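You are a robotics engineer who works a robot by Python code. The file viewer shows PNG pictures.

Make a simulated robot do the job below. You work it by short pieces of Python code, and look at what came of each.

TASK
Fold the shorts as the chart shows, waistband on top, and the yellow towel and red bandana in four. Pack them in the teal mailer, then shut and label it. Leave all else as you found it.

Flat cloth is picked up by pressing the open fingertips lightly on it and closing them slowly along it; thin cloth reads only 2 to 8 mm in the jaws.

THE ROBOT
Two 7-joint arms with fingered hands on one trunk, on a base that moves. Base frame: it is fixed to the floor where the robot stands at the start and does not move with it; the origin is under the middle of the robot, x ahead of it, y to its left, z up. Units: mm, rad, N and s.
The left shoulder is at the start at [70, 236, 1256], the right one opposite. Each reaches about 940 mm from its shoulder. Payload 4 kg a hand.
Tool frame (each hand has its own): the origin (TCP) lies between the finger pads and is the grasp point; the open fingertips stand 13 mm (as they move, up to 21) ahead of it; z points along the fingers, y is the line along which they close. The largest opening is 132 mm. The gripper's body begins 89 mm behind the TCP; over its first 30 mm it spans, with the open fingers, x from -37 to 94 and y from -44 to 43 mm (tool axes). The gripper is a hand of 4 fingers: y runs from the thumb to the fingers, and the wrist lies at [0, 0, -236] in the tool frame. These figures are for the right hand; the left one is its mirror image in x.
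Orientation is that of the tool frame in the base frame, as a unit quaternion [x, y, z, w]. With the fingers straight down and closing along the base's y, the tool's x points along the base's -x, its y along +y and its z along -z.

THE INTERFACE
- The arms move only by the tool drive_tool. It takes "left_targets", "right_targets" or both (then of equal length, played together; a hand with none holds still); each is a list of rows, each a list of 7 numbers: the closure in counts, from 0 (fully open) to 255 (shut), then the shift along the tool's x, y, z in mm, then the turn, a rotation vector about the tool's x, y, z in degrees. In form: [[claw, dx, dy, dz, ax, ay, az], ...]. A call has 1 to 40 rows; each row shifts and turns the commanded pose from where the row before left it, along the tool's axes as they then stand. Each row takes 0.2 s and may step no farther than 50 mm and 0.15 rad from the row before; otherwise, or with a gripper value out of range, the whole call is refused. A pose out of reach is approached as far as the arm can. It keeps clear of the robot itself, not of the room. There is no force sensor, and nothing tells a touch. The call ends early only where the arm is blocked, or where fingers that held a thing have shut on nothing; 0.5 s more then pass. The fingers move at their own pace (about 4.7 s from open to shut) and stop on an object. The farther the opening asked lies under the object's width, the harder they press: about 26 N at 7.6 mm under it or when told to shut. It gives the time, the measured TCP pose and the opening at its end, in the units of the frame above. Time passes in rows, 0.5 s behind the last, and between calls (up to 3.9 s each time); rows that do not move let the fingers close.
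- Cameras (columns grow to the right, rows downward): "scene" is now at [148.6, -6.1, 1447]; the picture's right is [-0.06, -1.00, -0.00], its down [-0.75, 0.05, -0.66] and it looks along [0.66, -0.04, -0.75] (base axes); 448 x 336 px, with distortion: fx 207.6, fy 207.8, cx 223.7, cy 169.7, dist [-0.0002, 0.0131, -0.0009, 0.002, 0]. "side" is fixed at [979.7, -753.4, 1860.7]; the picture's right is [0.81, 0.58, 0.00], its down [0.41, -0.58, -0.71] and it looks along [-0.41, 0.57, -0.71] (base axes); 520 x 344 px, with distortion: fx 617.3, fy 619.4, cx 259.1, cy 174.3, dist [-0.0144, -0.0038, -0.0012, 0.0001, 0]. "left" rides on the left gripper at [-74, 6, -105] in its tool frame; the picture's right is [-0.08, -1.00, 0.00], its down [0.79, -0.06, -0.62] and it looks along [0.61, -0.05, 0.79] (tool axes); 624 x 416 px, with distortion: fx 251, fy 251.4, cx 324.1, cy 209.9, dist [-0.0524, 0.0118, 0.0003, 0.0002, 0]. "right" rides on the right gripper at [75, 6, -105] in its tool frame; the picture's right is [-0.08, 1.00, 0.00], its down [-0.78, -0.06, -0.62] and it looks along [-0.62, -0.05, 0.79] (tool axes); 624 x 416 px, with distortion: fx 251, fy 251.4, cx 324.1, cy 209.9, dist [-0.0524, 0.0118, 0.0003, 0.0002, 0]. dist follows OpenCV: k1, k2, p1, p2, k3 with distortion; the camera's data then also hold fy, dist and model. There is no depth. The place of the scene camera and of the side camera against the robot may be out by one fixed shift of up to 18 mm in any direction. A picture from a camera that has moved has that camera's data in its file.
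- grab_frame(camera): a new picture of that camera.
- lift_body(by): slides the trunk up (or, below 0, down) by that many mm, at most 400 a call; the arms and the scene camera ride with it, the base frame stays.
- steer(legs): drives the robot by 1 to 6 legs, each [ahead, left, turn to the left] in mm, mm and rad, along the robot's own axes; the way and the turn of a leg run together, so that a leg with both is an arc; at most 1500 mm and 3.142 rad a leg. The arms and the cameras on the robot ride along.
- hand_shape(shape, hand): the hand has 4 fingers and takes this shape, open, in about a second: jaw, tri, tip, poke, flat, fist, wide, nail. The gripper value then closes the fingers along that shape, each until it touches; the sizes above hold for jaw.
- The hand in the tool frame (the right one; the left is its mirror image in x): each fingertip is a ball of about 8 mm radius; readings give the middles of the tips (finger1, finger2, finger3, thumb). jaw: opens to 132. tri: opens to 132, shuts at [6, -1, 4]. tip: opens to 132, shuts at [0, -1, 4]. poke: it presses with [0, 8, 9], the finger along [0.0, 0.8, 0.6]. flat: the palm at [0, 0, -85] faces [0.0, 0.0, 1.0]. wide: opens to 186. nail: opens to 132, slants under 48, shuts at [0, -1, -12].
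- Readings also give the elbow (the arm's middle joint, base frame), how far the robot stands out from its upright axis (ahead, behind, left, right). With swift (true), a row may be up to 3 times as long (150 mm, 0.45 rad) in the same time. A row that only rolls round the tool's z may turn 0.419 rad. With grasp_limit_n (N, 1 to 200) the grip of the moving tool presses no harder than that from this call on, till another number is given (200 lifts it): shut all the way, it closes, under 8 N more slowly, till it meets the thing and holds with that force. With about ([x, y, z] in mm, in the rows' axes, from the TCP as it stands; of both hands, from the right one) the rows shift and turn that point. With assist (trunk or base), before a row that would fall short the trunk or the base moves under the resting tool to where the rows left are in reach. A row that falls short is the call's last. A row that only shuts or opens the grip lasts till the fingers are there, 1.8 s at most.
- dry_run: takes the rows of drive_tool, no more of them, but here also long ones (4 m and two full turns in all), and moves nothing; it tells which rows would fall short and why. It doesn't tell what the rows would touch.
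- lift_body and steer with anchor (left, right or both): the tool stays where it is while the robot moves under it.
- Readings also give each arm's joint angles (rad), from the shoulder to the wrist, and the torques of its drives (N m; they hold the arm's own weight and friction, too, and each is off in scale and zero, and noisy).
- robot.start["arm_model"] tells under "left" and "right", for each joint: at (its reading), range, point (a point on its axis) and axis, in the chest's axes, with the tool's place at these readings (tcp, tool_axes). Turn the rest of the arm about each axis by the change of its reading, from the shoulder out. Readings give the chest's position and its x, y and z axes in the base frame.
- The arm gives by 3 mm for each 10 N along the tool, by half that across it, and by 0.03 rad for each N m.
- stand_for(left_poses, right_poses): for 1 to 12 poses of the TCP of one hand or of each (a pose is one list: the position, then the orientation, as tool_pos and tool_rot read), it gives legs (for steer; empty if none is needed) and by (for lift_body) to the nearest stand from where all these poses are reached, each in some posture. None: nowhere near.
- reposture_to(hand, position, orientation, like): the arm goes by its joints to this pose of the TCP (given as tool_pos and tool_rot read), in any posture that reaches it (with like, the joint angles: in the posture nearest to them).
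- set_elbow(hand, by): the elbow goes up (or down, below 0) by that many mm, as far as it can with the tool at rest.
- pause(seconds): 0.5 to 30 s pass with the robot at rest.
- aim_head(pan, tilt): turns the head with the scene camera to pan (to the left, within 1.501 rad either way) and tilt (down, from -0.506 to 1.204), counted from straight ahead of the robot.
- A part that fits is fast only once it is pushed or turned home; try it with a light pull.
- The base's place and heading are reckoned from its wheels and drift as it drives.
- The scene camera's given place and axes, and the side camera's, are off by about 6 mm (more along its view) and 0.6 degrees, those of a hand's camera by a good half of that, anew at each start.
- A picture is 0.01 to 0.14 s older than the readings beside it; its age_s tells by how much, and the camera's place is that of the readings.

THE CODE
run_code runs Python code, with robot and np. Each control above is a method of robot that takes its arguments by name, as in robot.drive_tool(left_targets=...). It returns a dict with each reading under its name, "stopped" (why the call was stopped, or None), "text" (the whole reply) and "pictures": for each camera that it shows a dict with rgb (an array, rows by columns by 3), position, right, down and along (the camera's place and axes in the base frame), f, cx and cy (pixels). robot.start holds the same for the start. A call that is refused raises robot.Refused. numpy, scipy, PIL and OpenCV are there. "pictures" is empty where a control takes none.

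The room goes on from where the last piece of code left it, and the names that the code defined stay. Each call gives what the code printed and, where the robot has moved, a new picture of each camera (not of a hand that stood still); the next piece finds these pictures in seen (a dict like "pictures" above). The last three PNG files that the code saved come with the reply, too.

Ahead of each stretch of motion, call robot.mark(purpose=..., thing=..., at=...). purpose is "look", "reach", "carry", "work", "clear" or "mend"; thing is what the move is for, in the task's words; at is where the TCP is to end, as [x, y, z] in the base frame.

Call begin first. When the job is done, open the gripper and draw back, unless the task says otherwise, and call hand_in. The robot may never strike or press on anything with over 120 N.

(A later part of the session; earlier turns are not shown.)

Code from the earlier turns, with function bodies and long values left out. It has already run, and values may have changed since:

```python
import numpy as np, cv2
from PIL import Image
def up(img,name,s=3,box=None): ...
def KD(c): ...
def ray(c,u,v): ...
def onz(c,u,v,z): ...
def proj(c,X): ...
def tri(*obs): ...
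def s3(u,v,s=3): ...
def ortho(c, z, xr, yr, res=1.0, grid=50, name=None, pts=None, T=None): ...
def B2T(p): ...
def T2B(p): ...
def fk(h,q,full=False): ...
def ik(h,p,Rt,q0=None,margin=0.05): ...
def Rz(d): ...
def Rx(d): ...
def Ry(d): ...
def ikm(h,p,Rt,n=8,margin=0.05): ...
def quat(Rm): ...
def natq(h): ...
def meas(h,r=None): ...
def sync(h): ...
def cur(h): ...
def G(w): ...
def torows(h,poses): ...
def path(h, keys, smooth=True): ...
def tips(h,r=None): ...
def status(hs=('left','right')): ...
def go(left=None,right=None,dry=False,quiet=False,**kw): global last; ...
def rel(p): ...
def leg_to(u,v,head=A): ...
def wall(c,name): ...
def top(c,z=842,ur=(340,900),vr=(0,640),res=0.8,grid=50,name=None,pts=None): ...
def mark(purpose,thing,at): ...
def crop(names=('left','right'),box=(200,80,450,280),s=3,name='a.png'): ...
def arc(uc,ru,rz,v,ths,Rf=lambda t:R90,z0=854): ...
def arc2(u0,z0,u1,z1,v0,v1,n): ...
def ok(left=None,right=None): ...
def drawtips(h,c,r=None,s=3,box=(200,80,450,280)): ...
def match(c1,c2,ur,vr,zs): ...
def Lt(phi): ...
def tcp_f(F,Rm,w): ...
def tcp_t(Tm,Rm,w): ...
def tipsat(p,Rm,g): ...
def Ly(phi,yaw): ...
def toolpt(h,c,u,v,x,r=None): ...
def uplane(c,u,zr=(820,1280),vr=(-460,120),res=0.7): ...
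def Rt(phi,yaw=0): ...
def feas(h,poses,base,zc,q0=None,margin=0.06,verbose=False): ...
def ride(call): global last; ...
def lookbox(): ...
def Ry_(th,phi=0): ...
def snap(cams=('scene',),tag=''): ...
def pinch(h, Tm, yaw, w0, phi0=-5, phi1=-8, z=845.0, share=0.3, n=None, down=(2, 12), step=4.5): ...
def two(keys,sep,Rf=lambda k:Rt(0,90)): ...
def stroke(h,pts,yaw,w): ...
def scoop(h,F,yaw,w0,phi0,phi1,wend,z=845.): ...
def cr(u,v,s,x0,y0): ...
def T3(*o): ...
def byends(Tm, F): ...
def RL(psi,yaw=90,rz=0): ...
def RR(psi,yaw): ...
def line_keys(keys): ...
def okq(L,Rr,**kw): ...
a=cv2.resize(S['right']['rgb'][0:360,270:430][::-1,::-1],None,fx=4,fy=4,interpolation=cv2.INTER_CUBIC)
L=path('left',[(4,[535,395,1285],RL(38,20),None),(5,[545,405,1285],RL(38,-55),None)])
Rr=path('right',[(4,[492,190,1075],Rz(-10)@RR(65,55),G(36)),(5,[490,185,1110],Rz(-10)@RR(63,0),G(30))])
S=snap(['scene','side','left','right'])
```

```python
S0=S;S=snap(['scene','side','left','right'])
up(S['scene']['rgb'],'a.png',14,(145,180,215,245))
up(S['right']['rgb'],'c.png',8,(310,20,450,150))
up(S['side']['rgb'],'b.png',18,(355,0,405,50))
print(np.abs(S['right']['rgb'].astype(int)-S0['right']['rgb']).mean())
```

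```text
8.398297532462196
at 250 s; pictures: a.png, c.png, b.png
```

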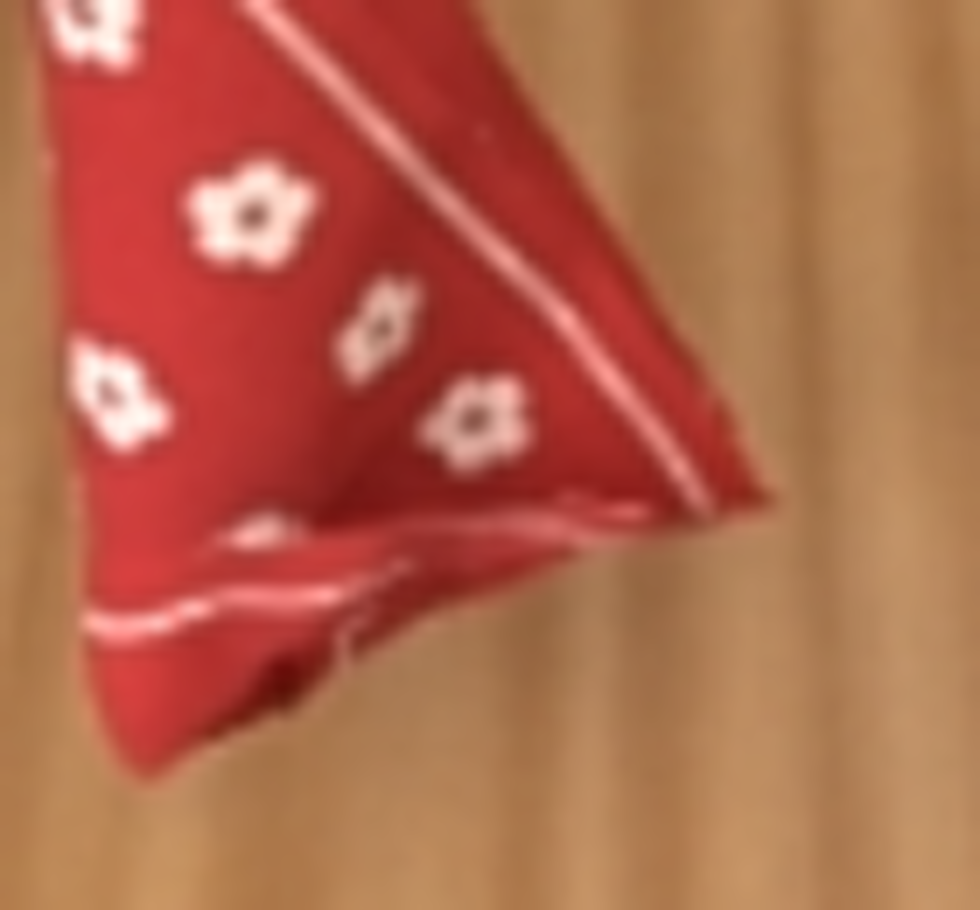

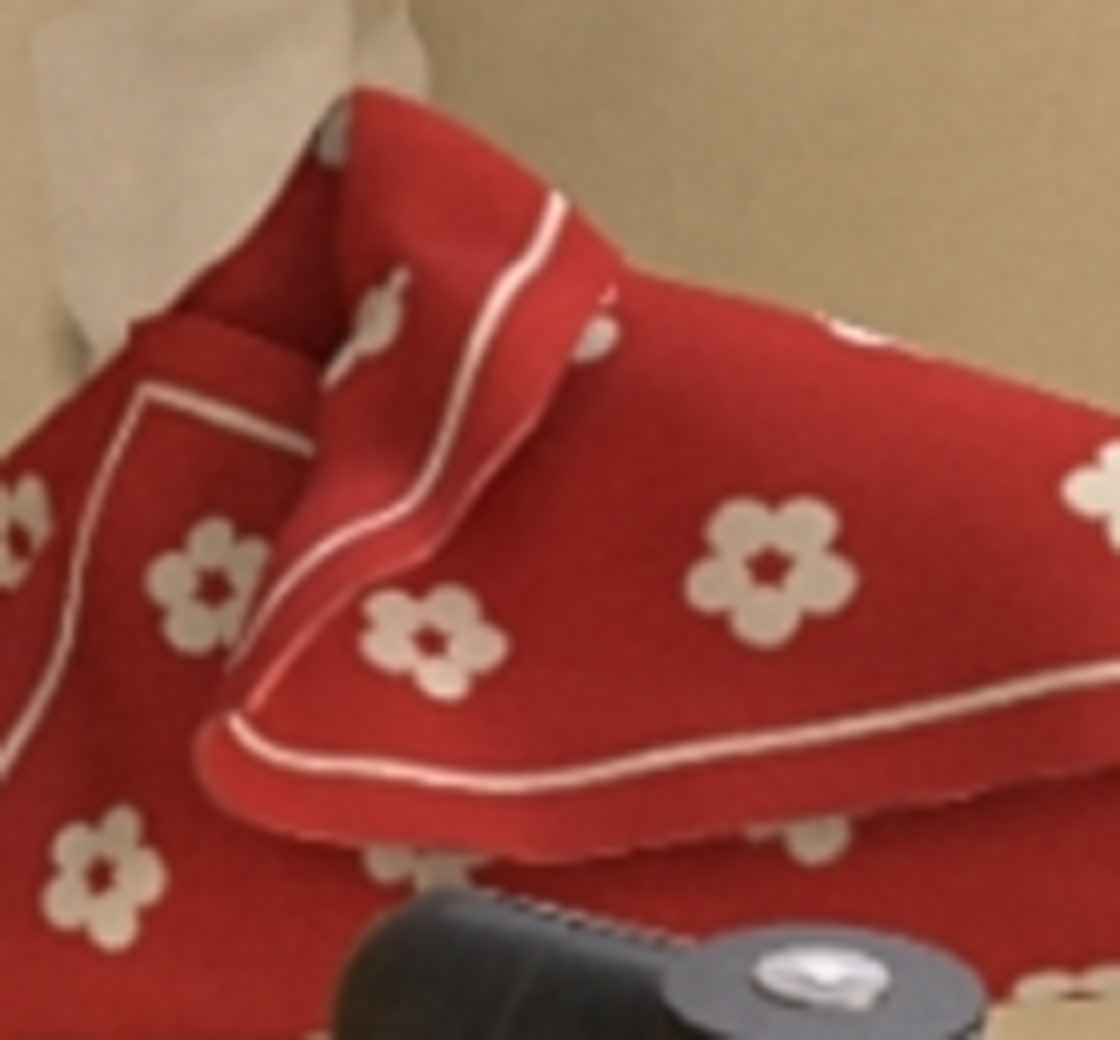

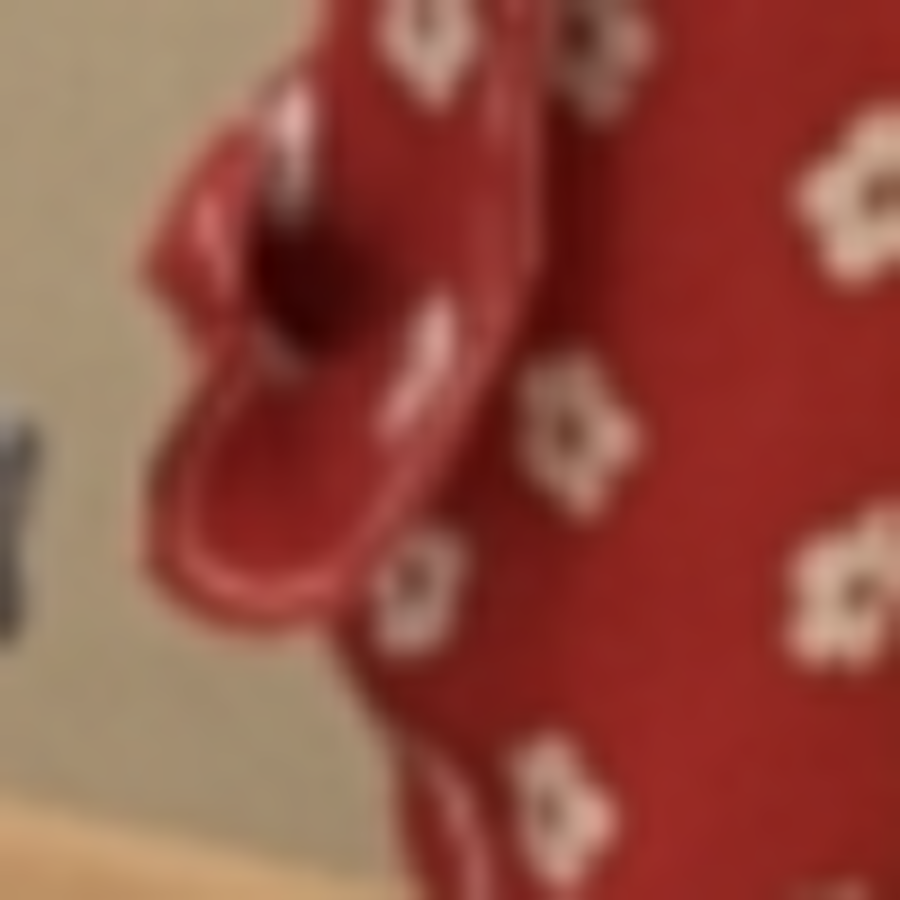

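```python
sc=lambda x,y:(S['scene'],145+x/14-0.5,180+y/14-0.5)
rc=lambda x,y:(S['right'],310+x/8-0.5,20+y/8-0.5)
sd=lambda x,y:(S['side'],355+x/18-0.5,0+y/18-0.5)
print('F',T3(sc(778,503),rc(232,712)),T3(sc(778,503),sd(150,540)),T3(rc(232,712),sd(150,540)))
print('fl1',T3(sc(475,420),rc(430,640)),T3(sc(380,328),rc(430,640)))
print('fl2',T3(sc(380,328),rc(770,568)),T3(sc(252,214),rc(770,568)))
print('cuff tip',T3(sc(148,785),rc(362,88)),T3(rc(362,88),sd(145,270)))
def curve3(A,fa,B,fb):
    B=np.array(B,float);tt=np.linspace(0,len(B)-1,200);Bd=np.stack([np.interp(tt,np.arange(len(B)),B[:,i]) for i in range(2)],1)
    for a in A:
        r=[T3(fa(*a),fb(*b)) for b in Bd];k=np.argmin([x[1][0] for x in r]);print(a,r[k][0].round(),r[k][1],Bd[k].round())
print('XF line');curve3([(235,718),(260,748),(300,764),(400,771),(500,785),(620,770),(800,730),(1000,690)],rc,[(715,515),(640,415),(565,320),(400,155),(250,5)],sc)
print('FY edge');curve3([(255,700),(300,640),(360,590),(435,550),(490,465),(545,400)],rc,[(778,503),(650,512),(560,500),(450,512),(300,537),(200,552),(85,575)],sc)
```

```text
F (array([ 515.01,  324.41, 1055.91]), [2.0, 2.0]) (array([ 513.38,  324.11, 1066.44]), [2.0, 2.0]) (array([ 513.88,  330.01, 1058.16]), [5.2, 5.2])
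fl1 (array([ 532.53,  381.59, 1060.76]), [2.8, 2.8]) (array([ 549.56,  403.58, 1055.33]), [9.8, 9.8])
fl2 (array([ 523.68,  389.98, 1107.2 ]), [2.9, 2.9]) (array([ 542.1 ,  416.83, 1105.12]), [10.3, 10.3])
cuff tip (array([ 476.33,  440.79, 1032.  ]), [3.2, 3.2]) (array([ 477.69,  462.  , 1023.11]), [0.9, 0.9])
XF line
(235, 718) [ 521.  337. 1049.] [0.0, 0.0] [710. 509.]
(260, 748) [ 527.  342. 1050.] [0.1, 0.1] [688. 479.]
(300, 764) [ 531.  346. 1054.] [0.0, 0.0] [667. 451.]
(400, 771) [ 534.  351. 1066.] [0.0, 0.0] [632. 405.]
(500, 785) [ 538.  357. 1078.] [0.0, 0.0] [591. 353.]
(620, 770) [ 536.  360. 1094.] [0.1, 0.1] [563. 318.]
(800, 730) [ 530.  364. 1117.] [0.0, 0.0] [520. 275.]
(1000, 690) [ 525.  368. 1140.] [0.1, 0.1] [470. 225.]
FY edge
(255, 700) [ 520.  342. 1050.] [0.0, 0.0] [685. 510.]
(300, 640) [ 528.  375. 1042.] [0.0, 0.0] [518. 505.]
(360, 590) [ 523.  382. 1049.] [0.0, 0.0] [475. 509.]
(435, 550) [ 516.  380. 1062.] [0.0, 0.0] [472. 510.]
(490, 465) [ 513.  402. 1062.] [0.1, 0.1] [348. 529.]
(545, 400) [ 509.  417. 1066.] [0.0, 0.0] [260. 543.]
at 250 s; pictures: none, as the robot has not moved
```

```python
Rg=Rz(-14)@RR(66,0)
P=np.array([522,333,1047.]);zt=Rg[:,2];print(zt)
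Pg=P-4.5*zt
Rr=path('right',[(4,Pg-48*zt,Rg,G(30))])
print(okq(None,Rr))
mark('reach','red bandana',Pg)
go(right=Rr)
S1=S;S=snap(['scene','side','right'])
up(S['scene']['rgb'],'a.png',12,(160,175,250,245))
up(S['right']['rgb'],'c.png',4,(220,30,480,260))
print(proj(S['right'],T2B([514,322,1056])),proj(S['right'],T2B(P)))
```

```text
[ 0.22  0.89 -0.41]
([(np.float64(27.9), np.float64(1.2))], ['every row is in reach'])
t 255.5 stopped None base [34.3, 297.6, 0.202] chest z 1351.3
right p [ 510.64  286.2  1069.  ] err [ 0.24 -0.26  0.65] rot err deg [-0.25 -0.   -0.03] w 32.2 g 197.0
   tips [[22.3, 23.5, 5.0], [-0.2, 23.1, 5.2], [-22.7, 22.9, 5.2], [-0.5, -25.5, 2.9]] q [1.424, 1.052, -2.012, 2.3, -0.045, -0.047, 1.119] elbow [ 355.98 -237.84 1309.  ]
[[326.65 157.97]] [[322.52 154.98]]
at 256 s; pictures: scene, right, side, a.png, c.png
```

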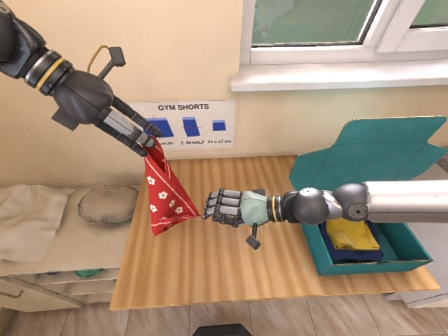

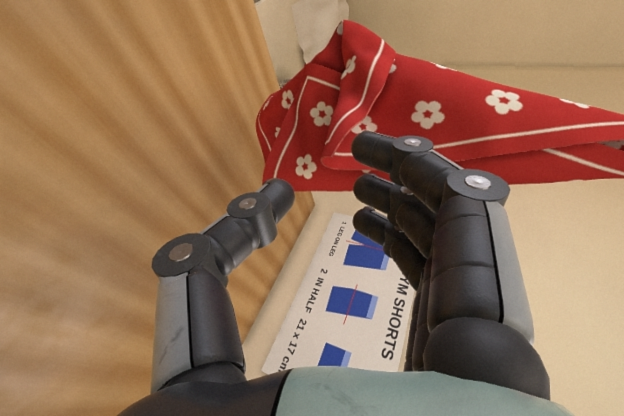

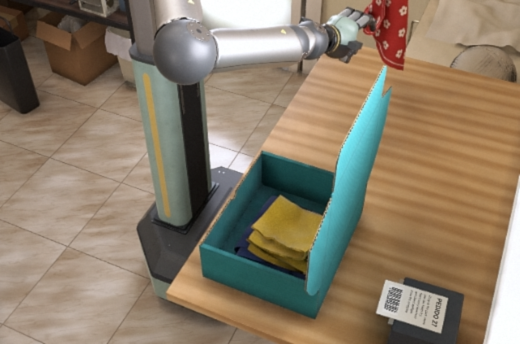

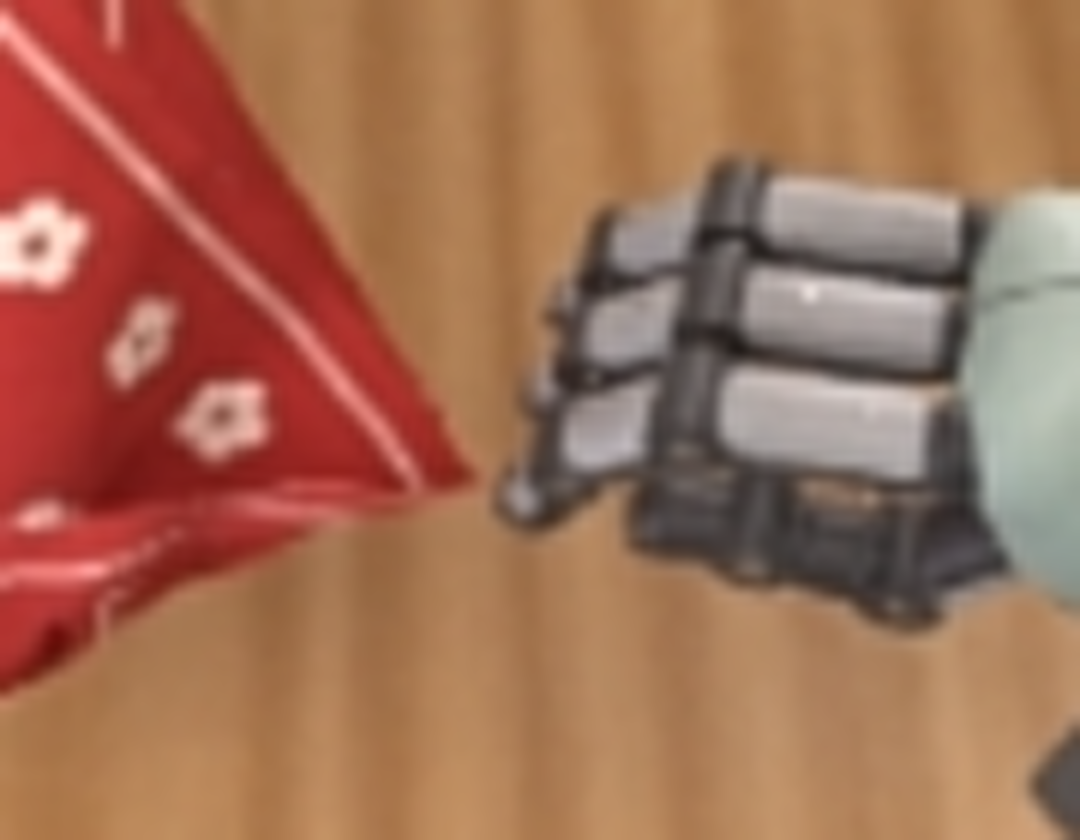

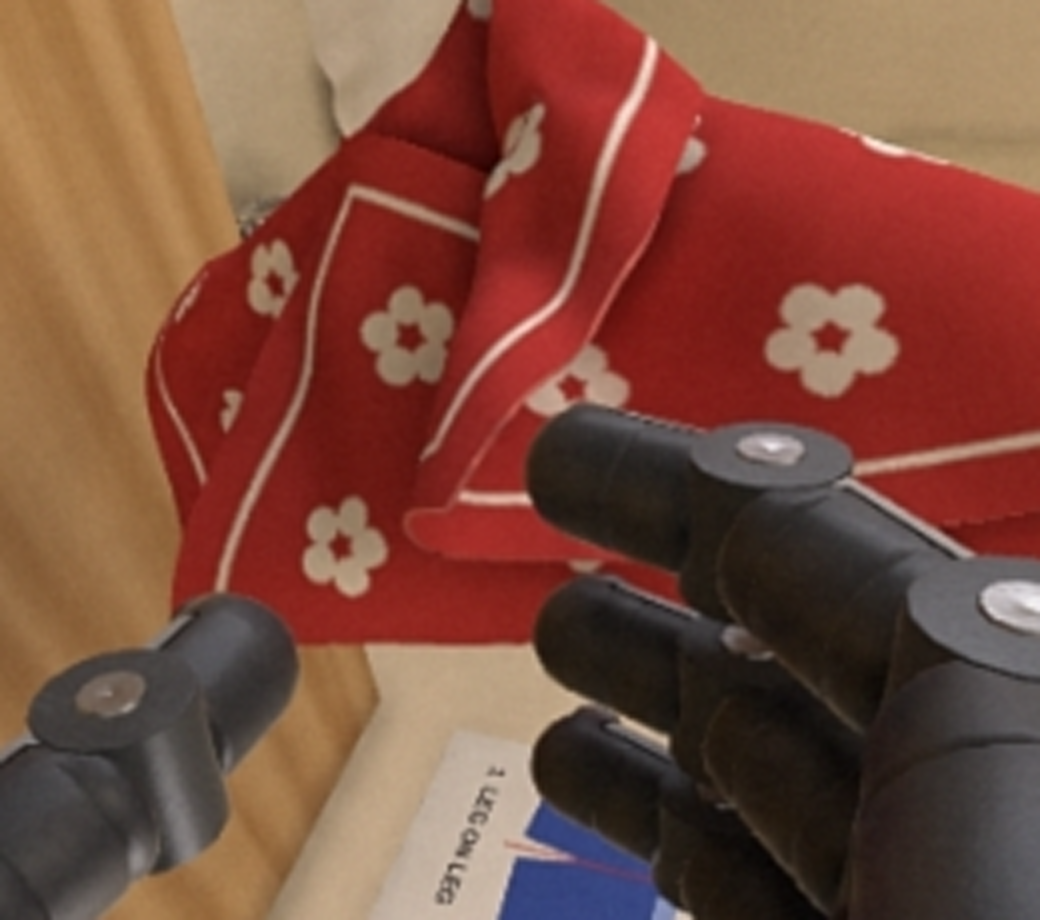

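```python
r1=lambda x,y:(S1['right'],310+x/8-0.5,20+y/8-0.5)
r2=lambda x,y:(S['right'],220+x/4-0.5,30+y/4-0.5)
s2=lambda x,y:(S['scene'],160+x/12-0.5,175+y/12-0.5)
print('U',T3(r2(404,528),s2(476,480)),T3(r2(404,528),r1(197,755)))
print('F',T3(r2(455,505),r1(243,712)),T3(r2(455,505),s2(476,480)),T3(r2(455,505),s2(400,488)))
print('fl',T3(r2(575,388),r1(430,640)),T3(r2(830,338),r1(770,568)),T3(r2(408,337),r1(212,586)))
up(S['right']['rgb'],'c.png',12,(305,110,385,185))
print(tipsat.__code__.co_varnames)
for t in [[23,23,5],[0,23,5],[-23,23,5],[0,-25,3]]:
    X=T2B(meas('right')[0]+meas('right')[1]@np.array(t)); print(t,(proj(S['scene'],X)-[160,175]+0.5)*12)
```

```text
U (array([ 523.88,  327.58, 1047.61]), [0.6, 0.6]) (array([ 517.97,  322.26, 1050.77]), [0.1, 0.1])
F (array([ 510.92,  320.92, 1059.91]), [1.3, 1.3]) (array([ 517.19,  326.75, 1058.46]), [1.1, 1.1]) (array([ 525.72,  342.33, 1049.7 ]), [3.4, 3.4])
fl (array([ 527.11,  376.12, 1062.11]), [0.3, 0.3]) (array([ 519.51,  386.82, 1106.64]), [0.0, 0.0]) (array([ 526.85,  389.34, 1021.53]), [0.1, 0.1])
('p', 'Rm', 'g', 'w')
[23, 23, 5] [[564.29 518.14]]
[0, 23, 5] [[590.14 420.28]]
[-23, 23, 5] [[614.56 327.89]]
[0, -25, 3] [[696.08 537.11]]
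at 256 s; pictures: c.png
```

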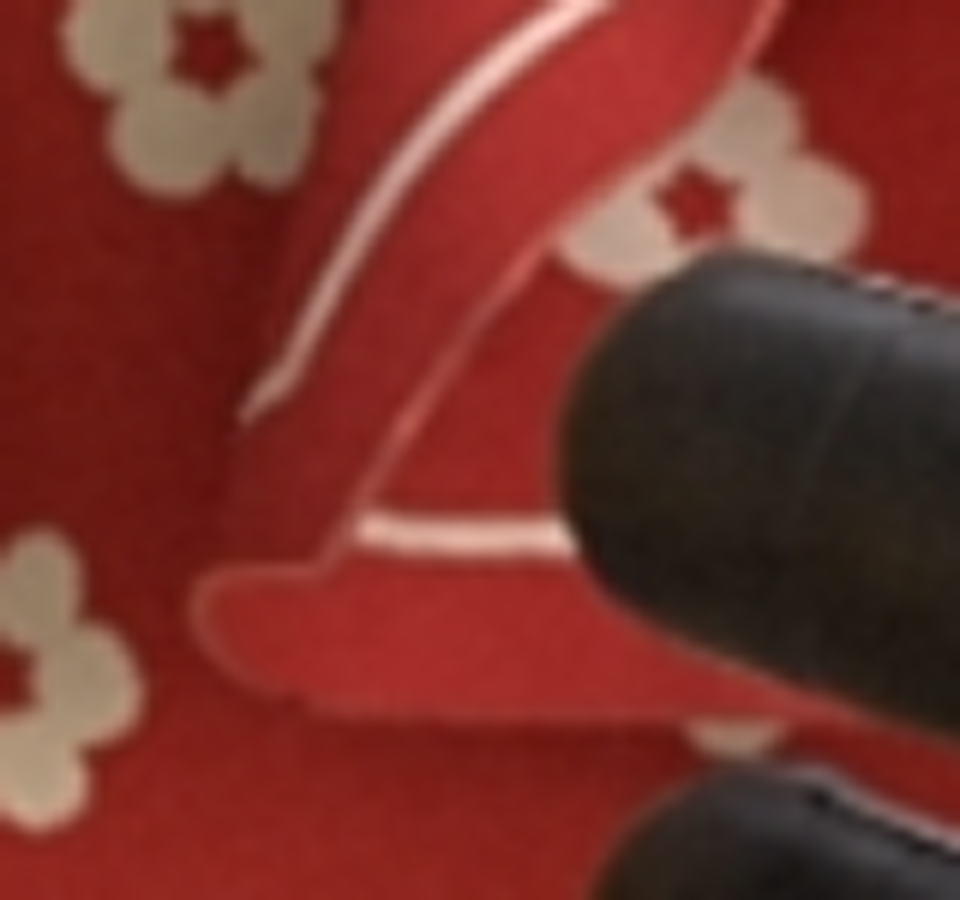

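```python
s2c=lambda x,y:s2(x+42,y+23)
def curve3(A,fa,B,fb):
    B=np.array(B,float);tt=np.linspace(0,len(B)-1,200);Bd=np.stack([np.interp(tt,np.arange(len(B)),B[:,i]) for i in range(2)],1);out=[]
    for a in A:
        r=[T3(fa(*a),fb(*b)) for b in Bd];k=np.argmin([x[1][0] for x in r]);print(a,r[k][0].round(),r[k][1],Bd[k].round());out.append(r[k][0])
    return out
print('XF edge');E1=curve3([(197,755),(230,802),(300,828),(400,846),(520,860),(650,850),(800,822)],r1,[(476,480),(440,415),(395,345),(330,240),(260,130),(180,0)],s2c)
print('FY edge');E2=curve3([(455,505),(485,450),(525,400),(580,350),(620,280)],r2,[(476,480),(415,490),(350,487),(290,480),(200,492),(100,510),(0,530)],s2c)
print('FY line');E3=curve3([(425,457),(455,405),(500,345),(555,305),(590,225)],r2,[(415,495),(340,515),(280,503),(200,510),(150,550),(90,572),(0,575)],s2c)
print('XF line');E4=curve3([(235,718),(260,748),(300,764),(400,771),(500,785)],r1,[(420,490),(360,395),(295,322),(200,222),(0,15)],s2c)
print(T3(r2(455,505),s2c(476,480)),T3(r2(404,528),s2c(476,480)))
```

```text
XF edge
(197, 755) [ 515.  317. 1053.] [0.1, 0.1] [476. 480.]
(230, 802) [ 524.  322. 1055.] [0.0, 0.0] [455. 442.]
(300, 828) [ 529.  326. 1062.] [0.0, 0.0] [434. 406.]
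(400, 846) [ 533.  331. 1073.] [0.0, 0.0] [406. 362.]
(520, 860) [ 537.  336. 1088.] [0.0, 0.0] [376. 315.]
(650, 850) [ 535.  339. 1104.] [0.1, 0.1] [355. 281.]
(800, 822) [ 530.  340. 1122.] [0.0, 0.0] [337. 252.]
FY edge
(455, 505) [ 510.  320. 1062.] [0.0, 0.0] [459. 483.]
(485, 450) [ 509.  332. 1063.] [0.0, 0.0] [406. 490.]
(525, 400) [ 510.  347. 1064.] [0.0, 0.0] [333. 485.]
(580, 350) [ 508.  360. 1069.] [0.0, 0.0] [270. 483.]
(620, 280) [ 505.  377. 1071.] [0.0, 0.0] [184. 495.]
FY line
(425, 457) [ 513.  334. 1051.] [0.0, 0.0] [401. 499.]
(455, 405) [ 509.  343. 1053.] [0.1, 0.1] [356. 511.]
(500, 345) [ 512.  366. 1052.] [0.0, 0.0] [252. 505.]
(555, 305) [ 507.  371. 1061.] [0.0, 0.0] [221. 508.]
(590, 225) [ 498.  382. 1065.] [0.1, 0.1] [162. 541.]
XF line
(235, 718) [ 518.  332. 1052.] [0.1, 0.1] [412. 477.]
(260, 748) [ 524.  335. 1053.] [0.0, 0.0] [395. 450.]
(300, 764) [ 527.  338. 1057.] [0.1, 0.1] [381. 429.]
(400, 771) [ 529.  342. 1070.] [0.0, 0.0] [357. 392.]
(500, 785) [ 534.  350. 1081.] [0.0, 0.0] [317. 346.]
(array([ 508.33,  317.13, 1063.53]), [1.0, 1.0]) (array([ 514.25,  317.69, 1053.74]), [0.5, 0.5])
at 256 s; pictures: none, as the robot has not moved
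```

```python
Rg=Rz(-5)@RR(80,0);zt=Rg[:,2]
P=np.array([520.5,338,1050.]);Pg=P-4.5*zt
Rr=path('right',[(3,Pg-26*zt,Rg,G(28)),(3,Pg,Rg,G(24))])
print(okq(None,Rr))
mark('reach','red bandana',Pg)
go(right=Rr,grasp_limit_n=10)
S=snap(['scene','side','right'])
up(S['scene']['rgb'],'a.png',12,(150,175,240,245))
up(S['right']['rgb'],'c.png',4,(220,60,480,290))
```

```text
([(np.float64(9.3), np.float64(5.5))], ['every row is in reach'])
t 261.6 stopped None base [34.3, 297.6, 0.202] chest z 1350.8
right p [ 519.83  333.62 1051.3 ] err [-0.28  0.04  0.52] rot err deg [ 0.01  0.02 -0.05] w 22.9 g 209.0
   tips [[23.3, 20.4, 5.4], [1.0, 20.1, 4.9], [-23.5, 17.6, 4.5], [-0.1, -21.1, 3.7]] q [1.248, 0.873, -2.002, 2.037, 0.188, 0.272, 1.007] elbow [ 391.74 -198.22 1261.2 ]
at 262 s; pictures: scene, right, side, a.png, c.png
```

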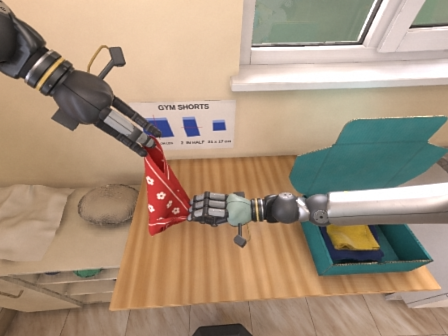

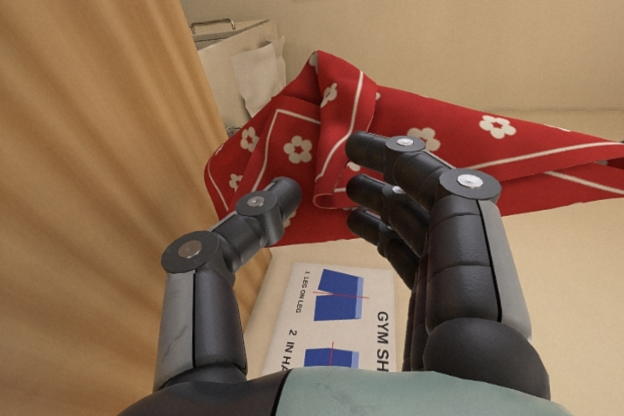

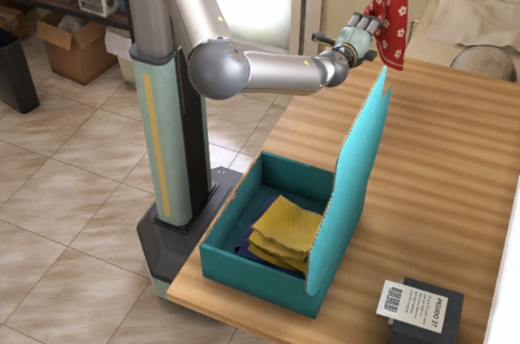

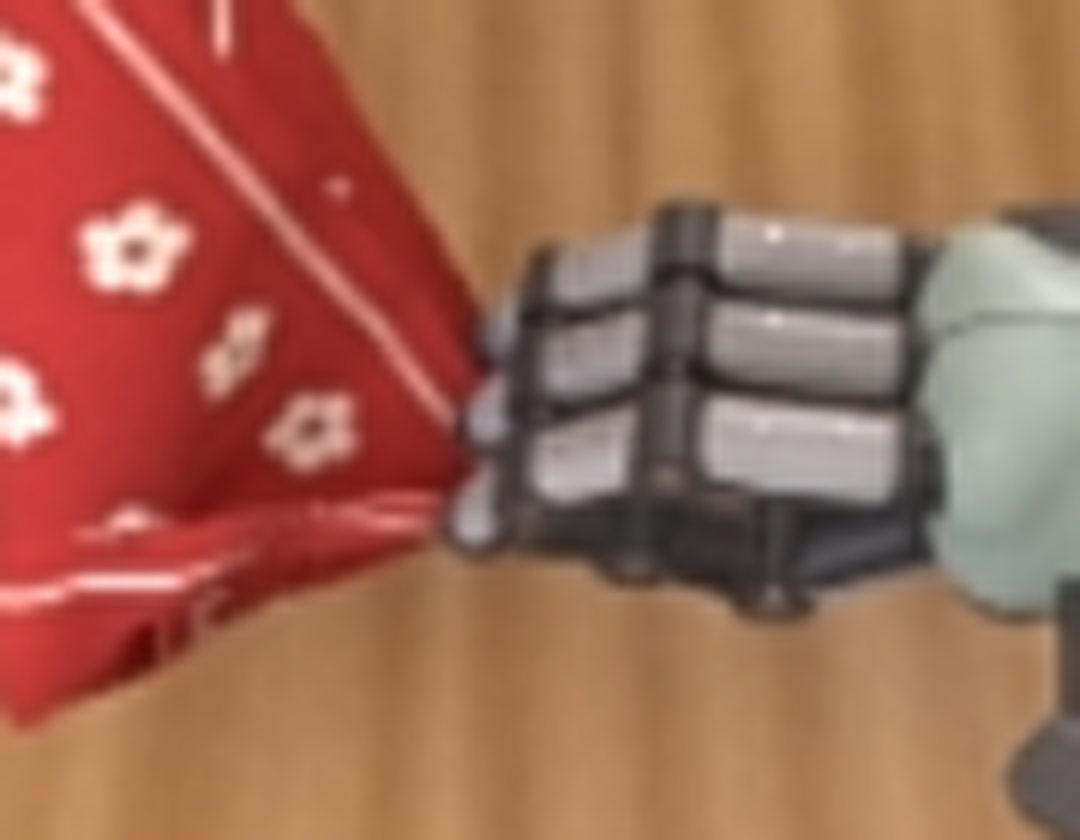

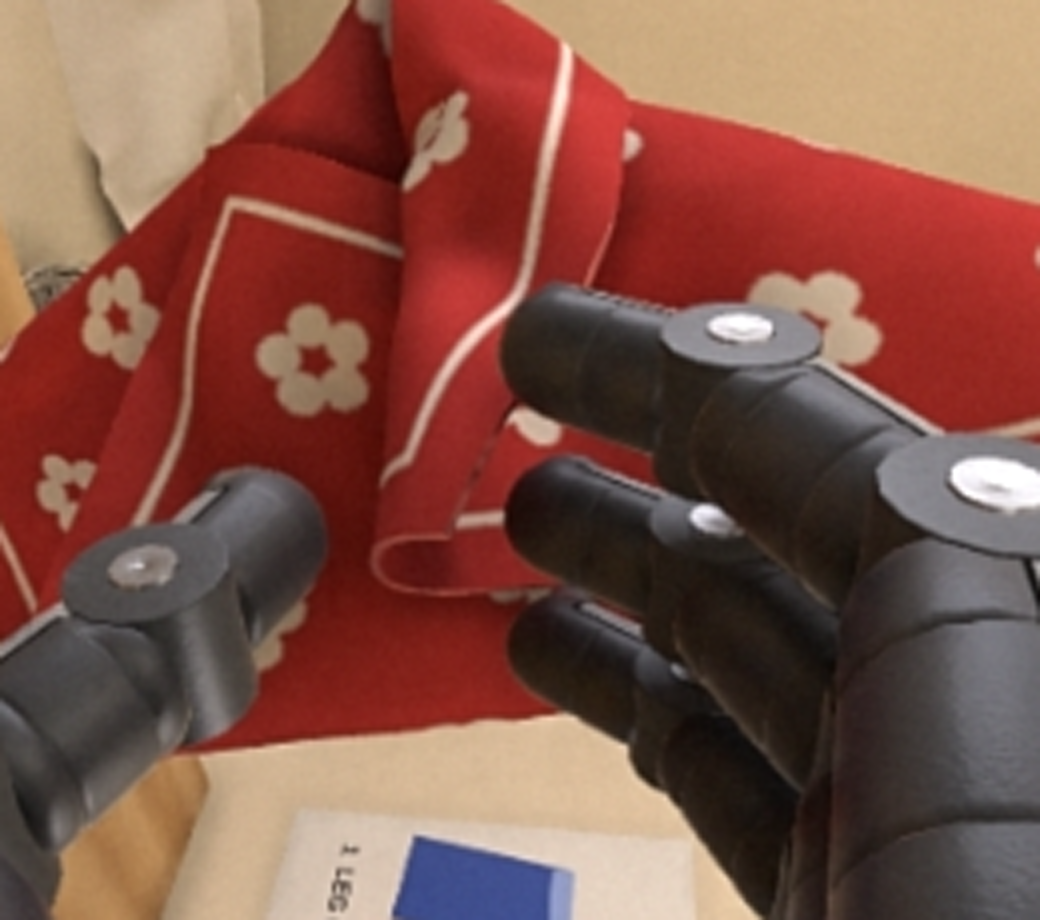

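```python
Rr=path('right',[(2,Pg+2*zt,Rg,G(12)),(2,Pg+5*zt,Rg,G(3)),(1,None,None,255),(2,None,None,255)])
go(right=Rr,grasp_limit_n=10)
S=snap(['scene','side','right'])
up(S['scene']['rgb'],'a.png',12,(150,175,240,245))
up(S['right']['rgb'],'c.png',4,(220,60,480,290))
```

```text
t 268.9 stopped None base [34.3, 297.6, 0.202] chest z 1350.4
right p [ 520.44  338.5  1051.  ] err [-0.1   0.01  1.09] rot err deg [ 0.01  0.02 -0.05] w 0.0 g 255.0
   tips [[22.9, -5.7, 2.5], [0.3, 8.8, 6.6], [-23.0, -5.0, 2.5], [0.0, -5.2, 3.9]] q [1.244, 0.86, -1.997, 2.033, 0.188, 0.262, 1.009] elbow [ 394.35 -194.99 1259.  ]
at 269 s; pictures: scene, right, side, a.png, c.png
```

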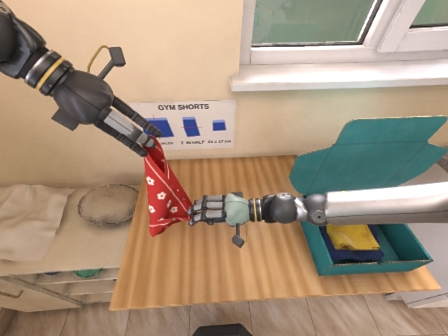

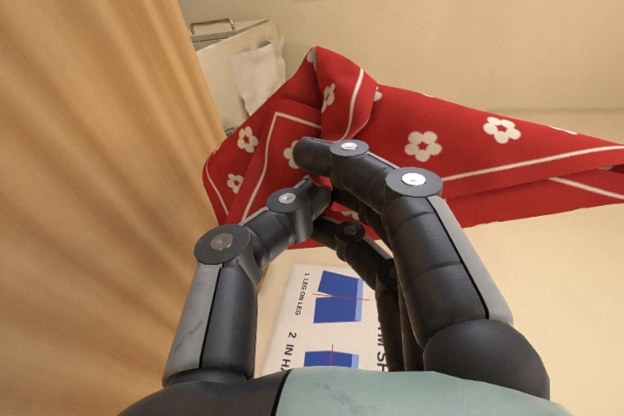

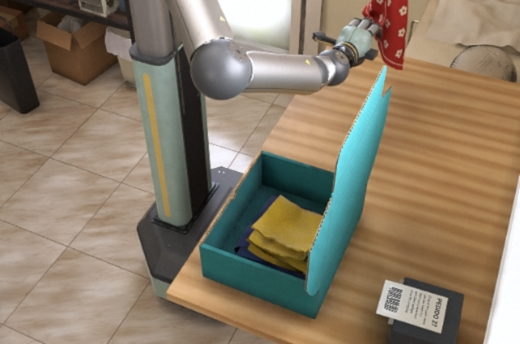

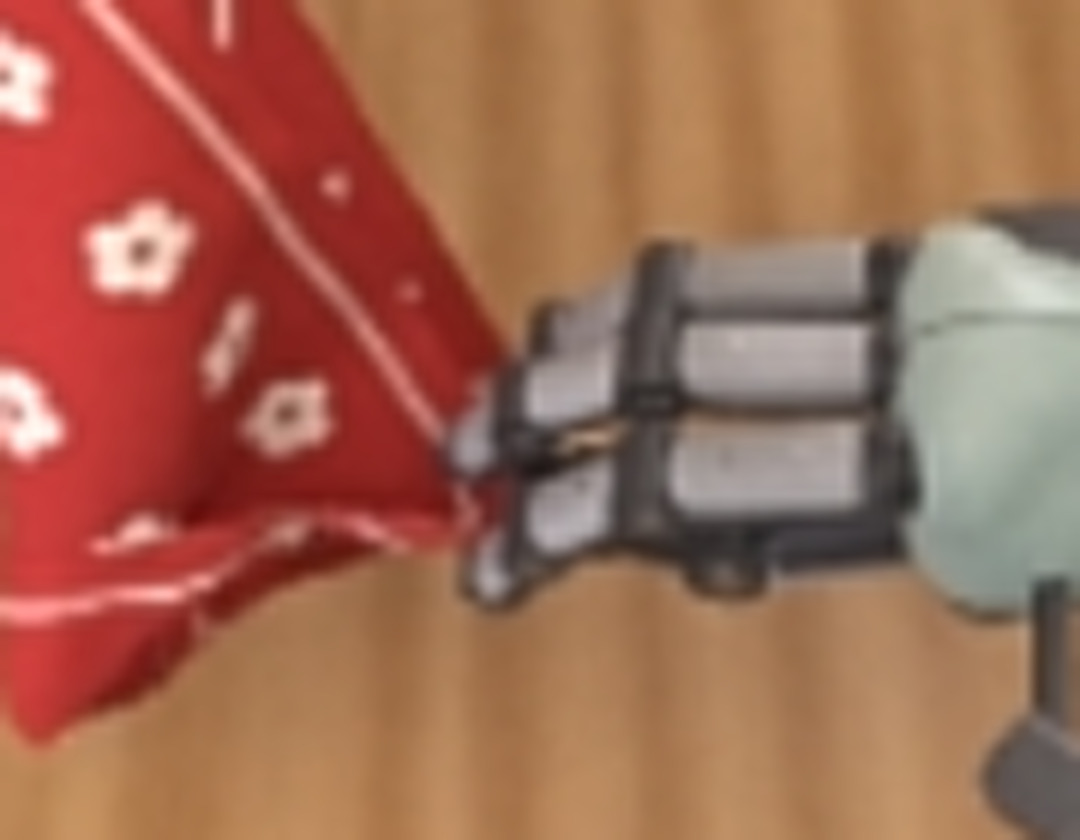

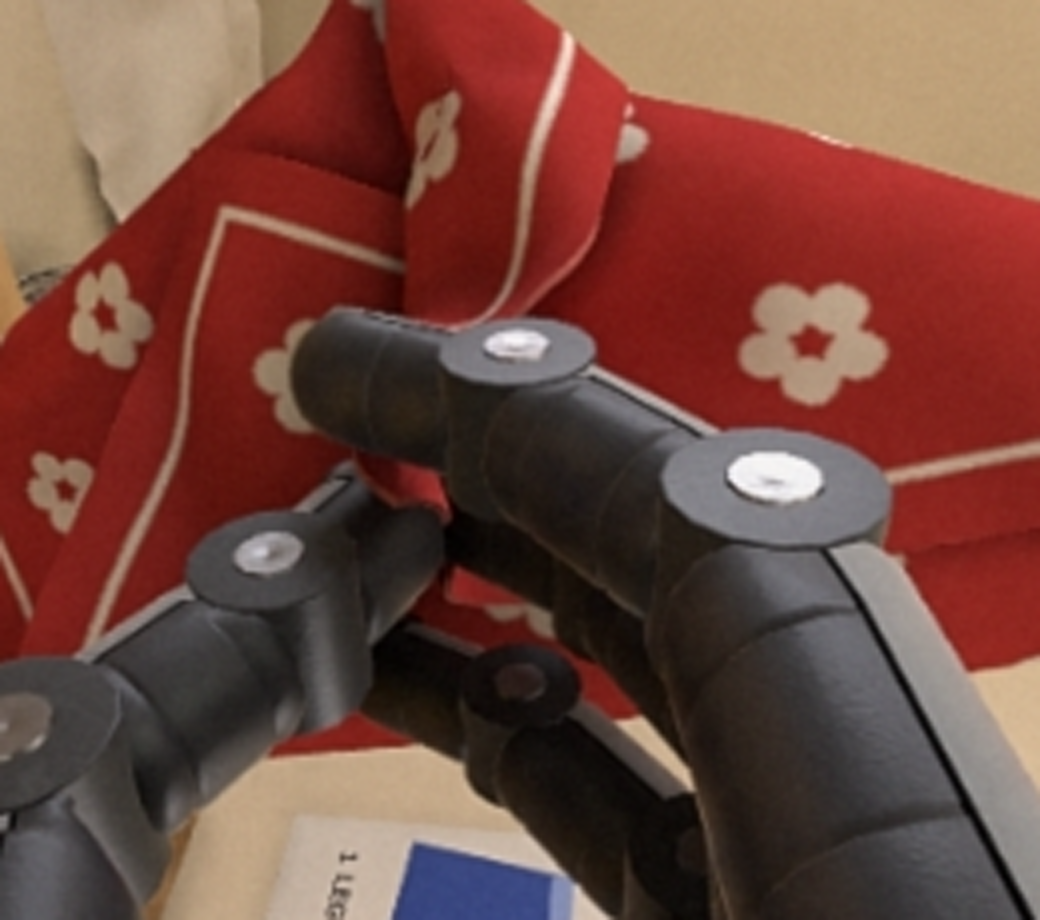

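```python
Rr=path('right',[(4,[510,292,1066],Rz(-5)@RR(70,20),255)])
L=path('left',[(4,[542,408,1270],RL(37,-30),255)])
print(okq(L,Rr))
mark('carry','red bandana',[500,160,1160])
go(left=L,right=Rr)
S=snap(['scene','side','right'])
up(S['scene']['rgb'],'a.png',8,(130,135,250,255))
up(S['right']['rgb'],'c.png',4,(220,60,480,290))
```

```text
([(np.float64(3.9), np.float64(6.3)), (np.float64(12.6), np.float64(5.6))], ['every row is in reach'])
t 273.6 stopped None base [34.3, 297.5, 0.202] chest z 1350.5
left p [ 543.19  406.28 1270.3 ] err [ 1.19 -1.72  0.3 ] rot err deg [0.08 0.61 0.66] w 0.0 g 255.0
   tips [[-23.1, -1.2, 1.7], [0.3, 11.8, 9.7], [22.8, -3.1, 1.9], [-0.5, -1.2, 2.5]] q [2.409, 1.011, -2.051, 2.121, -0.838, 0.717, -2.213] elbow [ 315.41  800.51 1496.  ]
right p [ 510.18  291.82 1066.6 ] err [ 0.18 -0.18  0.6 ] rot err deg [-0.13  0.07 -0.12] w 0.0 g 255.0
   tips [[22.9, -5.7, 2.5], [-0.2, 9.9, 7.2], [-23.0, -5.0, 2.5], [0.1, -4.3, 2.9]] q [1.442, 1.007, -2.047, 2.183, -0.014, 0.194, 0.721] elbow [ 368.99 -229.32 1310.  ]
at 274 s; pictures: scene, right, left, side, a.png, c.png
```

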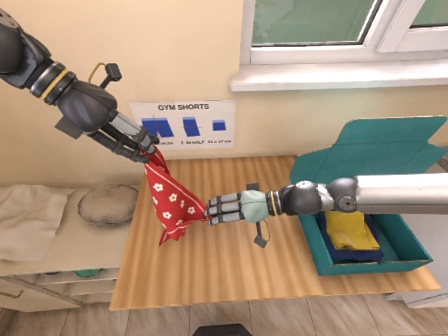

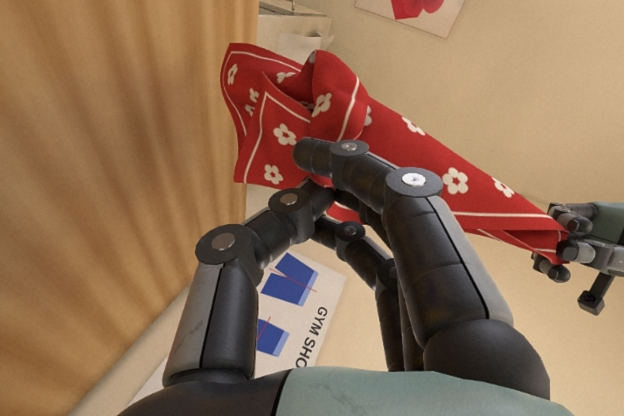

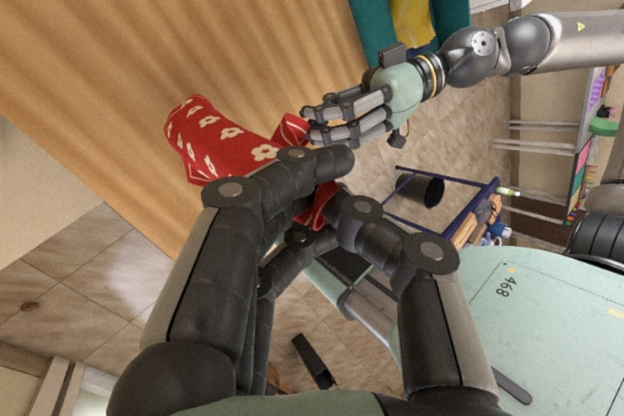

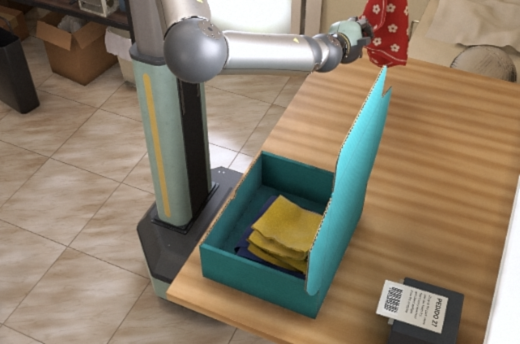

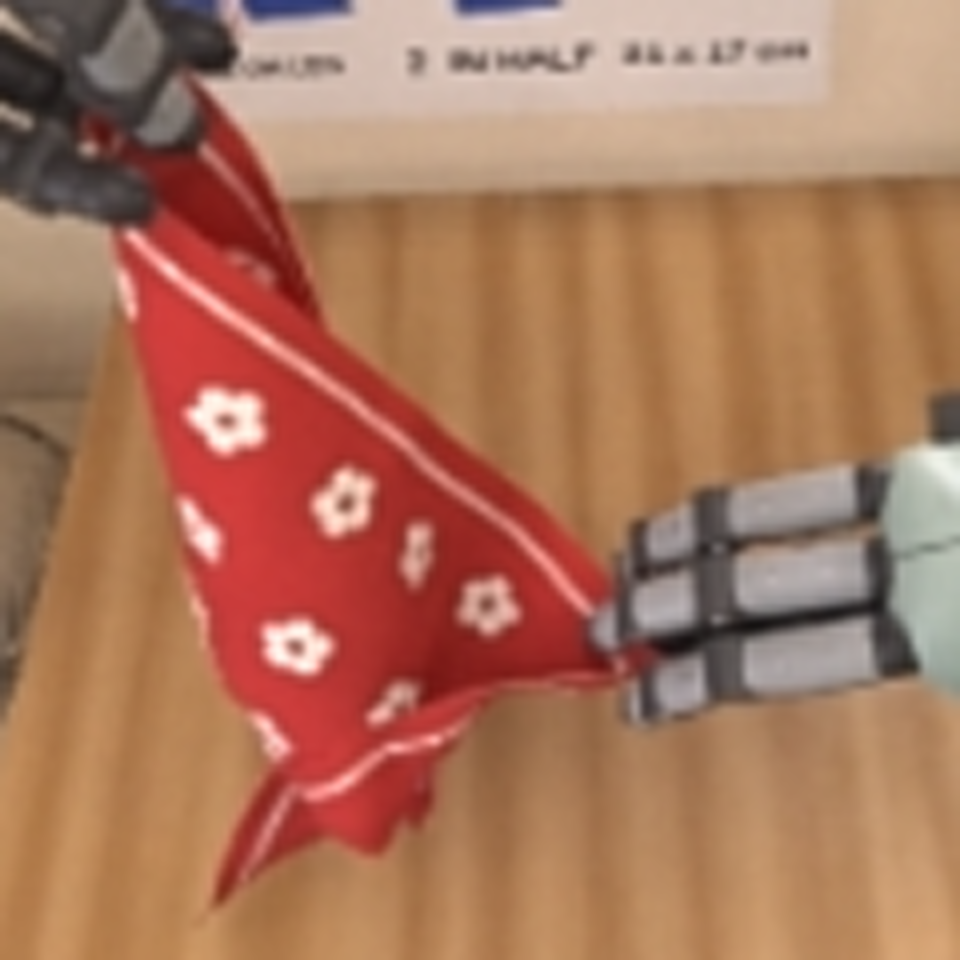

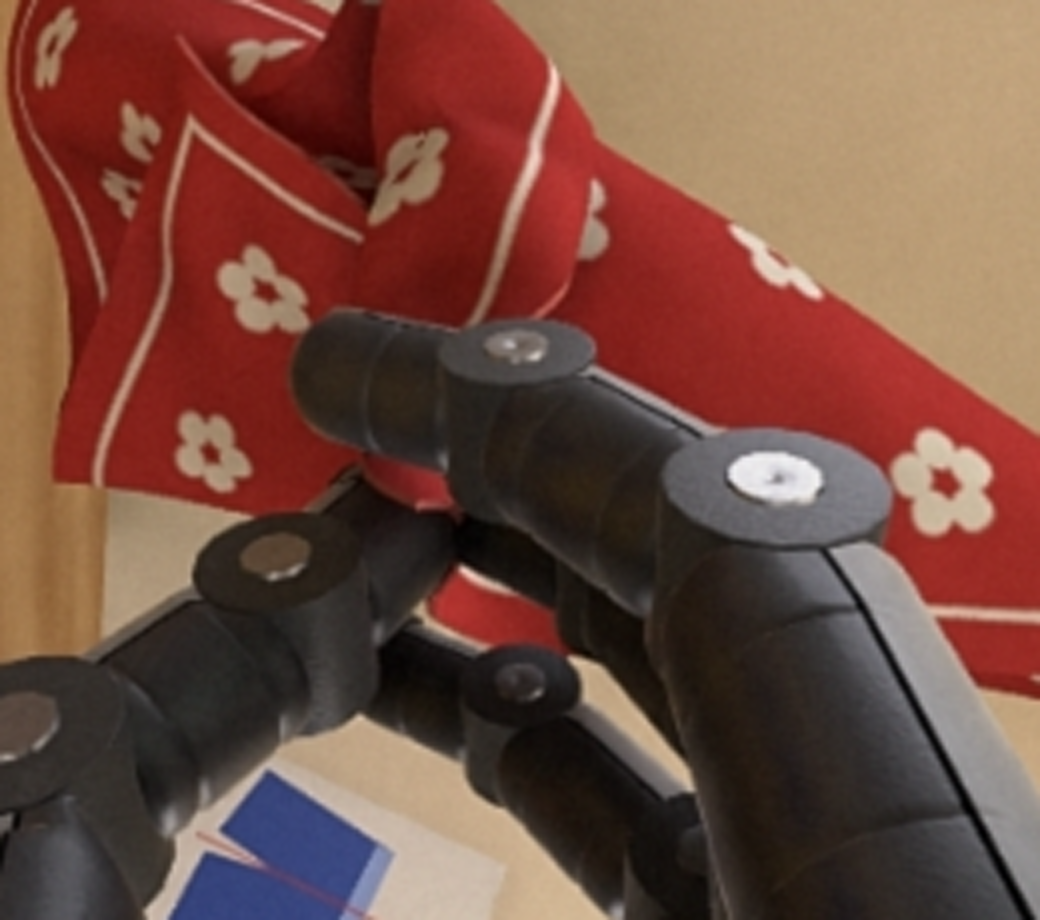

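```python
L=path('left',[(5,[530,420,1268],RL(35,10),255),(5,[515,430,1240],RL(30,50),255),(5,[500,436,1180],RL(22,90),255)])
Rr=path('right',[(5,[500,232,1118],Rz(-3)@RR(56,44),255),(5,[500,182,1172],RR(40,68),255),(5,[500,174,1180],RR(22,90),255)])
print([round(np.linalg.norm(a[0]-b[0])) for a,b in zip(L,Rr)])
m,t=okq(L,Rr);print(m,t)
if t[0].startswith('every') and max(x[1] for x in m)<8.55:
    mark('carry','red bandana',Rr[-1][0])
    go(left=L,right=Rr)
    robot.pause(seconds=0.5)
    S=snap(['scene','side','left','right'])
    up(S['scene']['rgb'],'a.png',6,(120,135,300,295))
```

```text
[236, 237, 238, 240, 242, 245, 248, 251, 255, 258, 259, 260, 260, 261, 262]
[(np.float64(15.1), np.float64(8.2)), (np.float64(18.2), np.float64(6.1))] ['every row is in reach']
t 279.9 stopped None base [34.3, 297.6, 0.202] chest z 1350.2
left p [ 499.17  433.26 1180.8 ] err [-0.83 -2.74  0.8 ] rot err deg [0.34 0.74 1.12] w 0.0 g 255.0
   tips [[-23.1, -1.2, 1.7], [0.3, 11.8, 9.7], [22.8, -3.1, 1.9], [-0.5, -1.2, 2.5]] q [2.272, 0.99, -1.967, 2.304, -1.065, 0.496, -0.108] elbow [ 336.62  794.95 1480.1 ]
right p [ 500.04  173.9  1180.7 ] err [ 0.04 -0.1   0.7 ] rot err deg [ 0.19 -0.26  0.06] w 0.0 g 255.0
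   tips [[22.9, -5.7, 2.5], [-0.5, 11.1, 8.2], [-23.3, -4.9, 2.4], [0.0, -1.6, 1.9]] q [2.264, 0.888, -1.967, 2.304, -0.979, 0.459, -0.026] elbow [ 357.03 -202.51 1494.8 ]
at 281 s; pictures: scene, right, left, side, a.png
```

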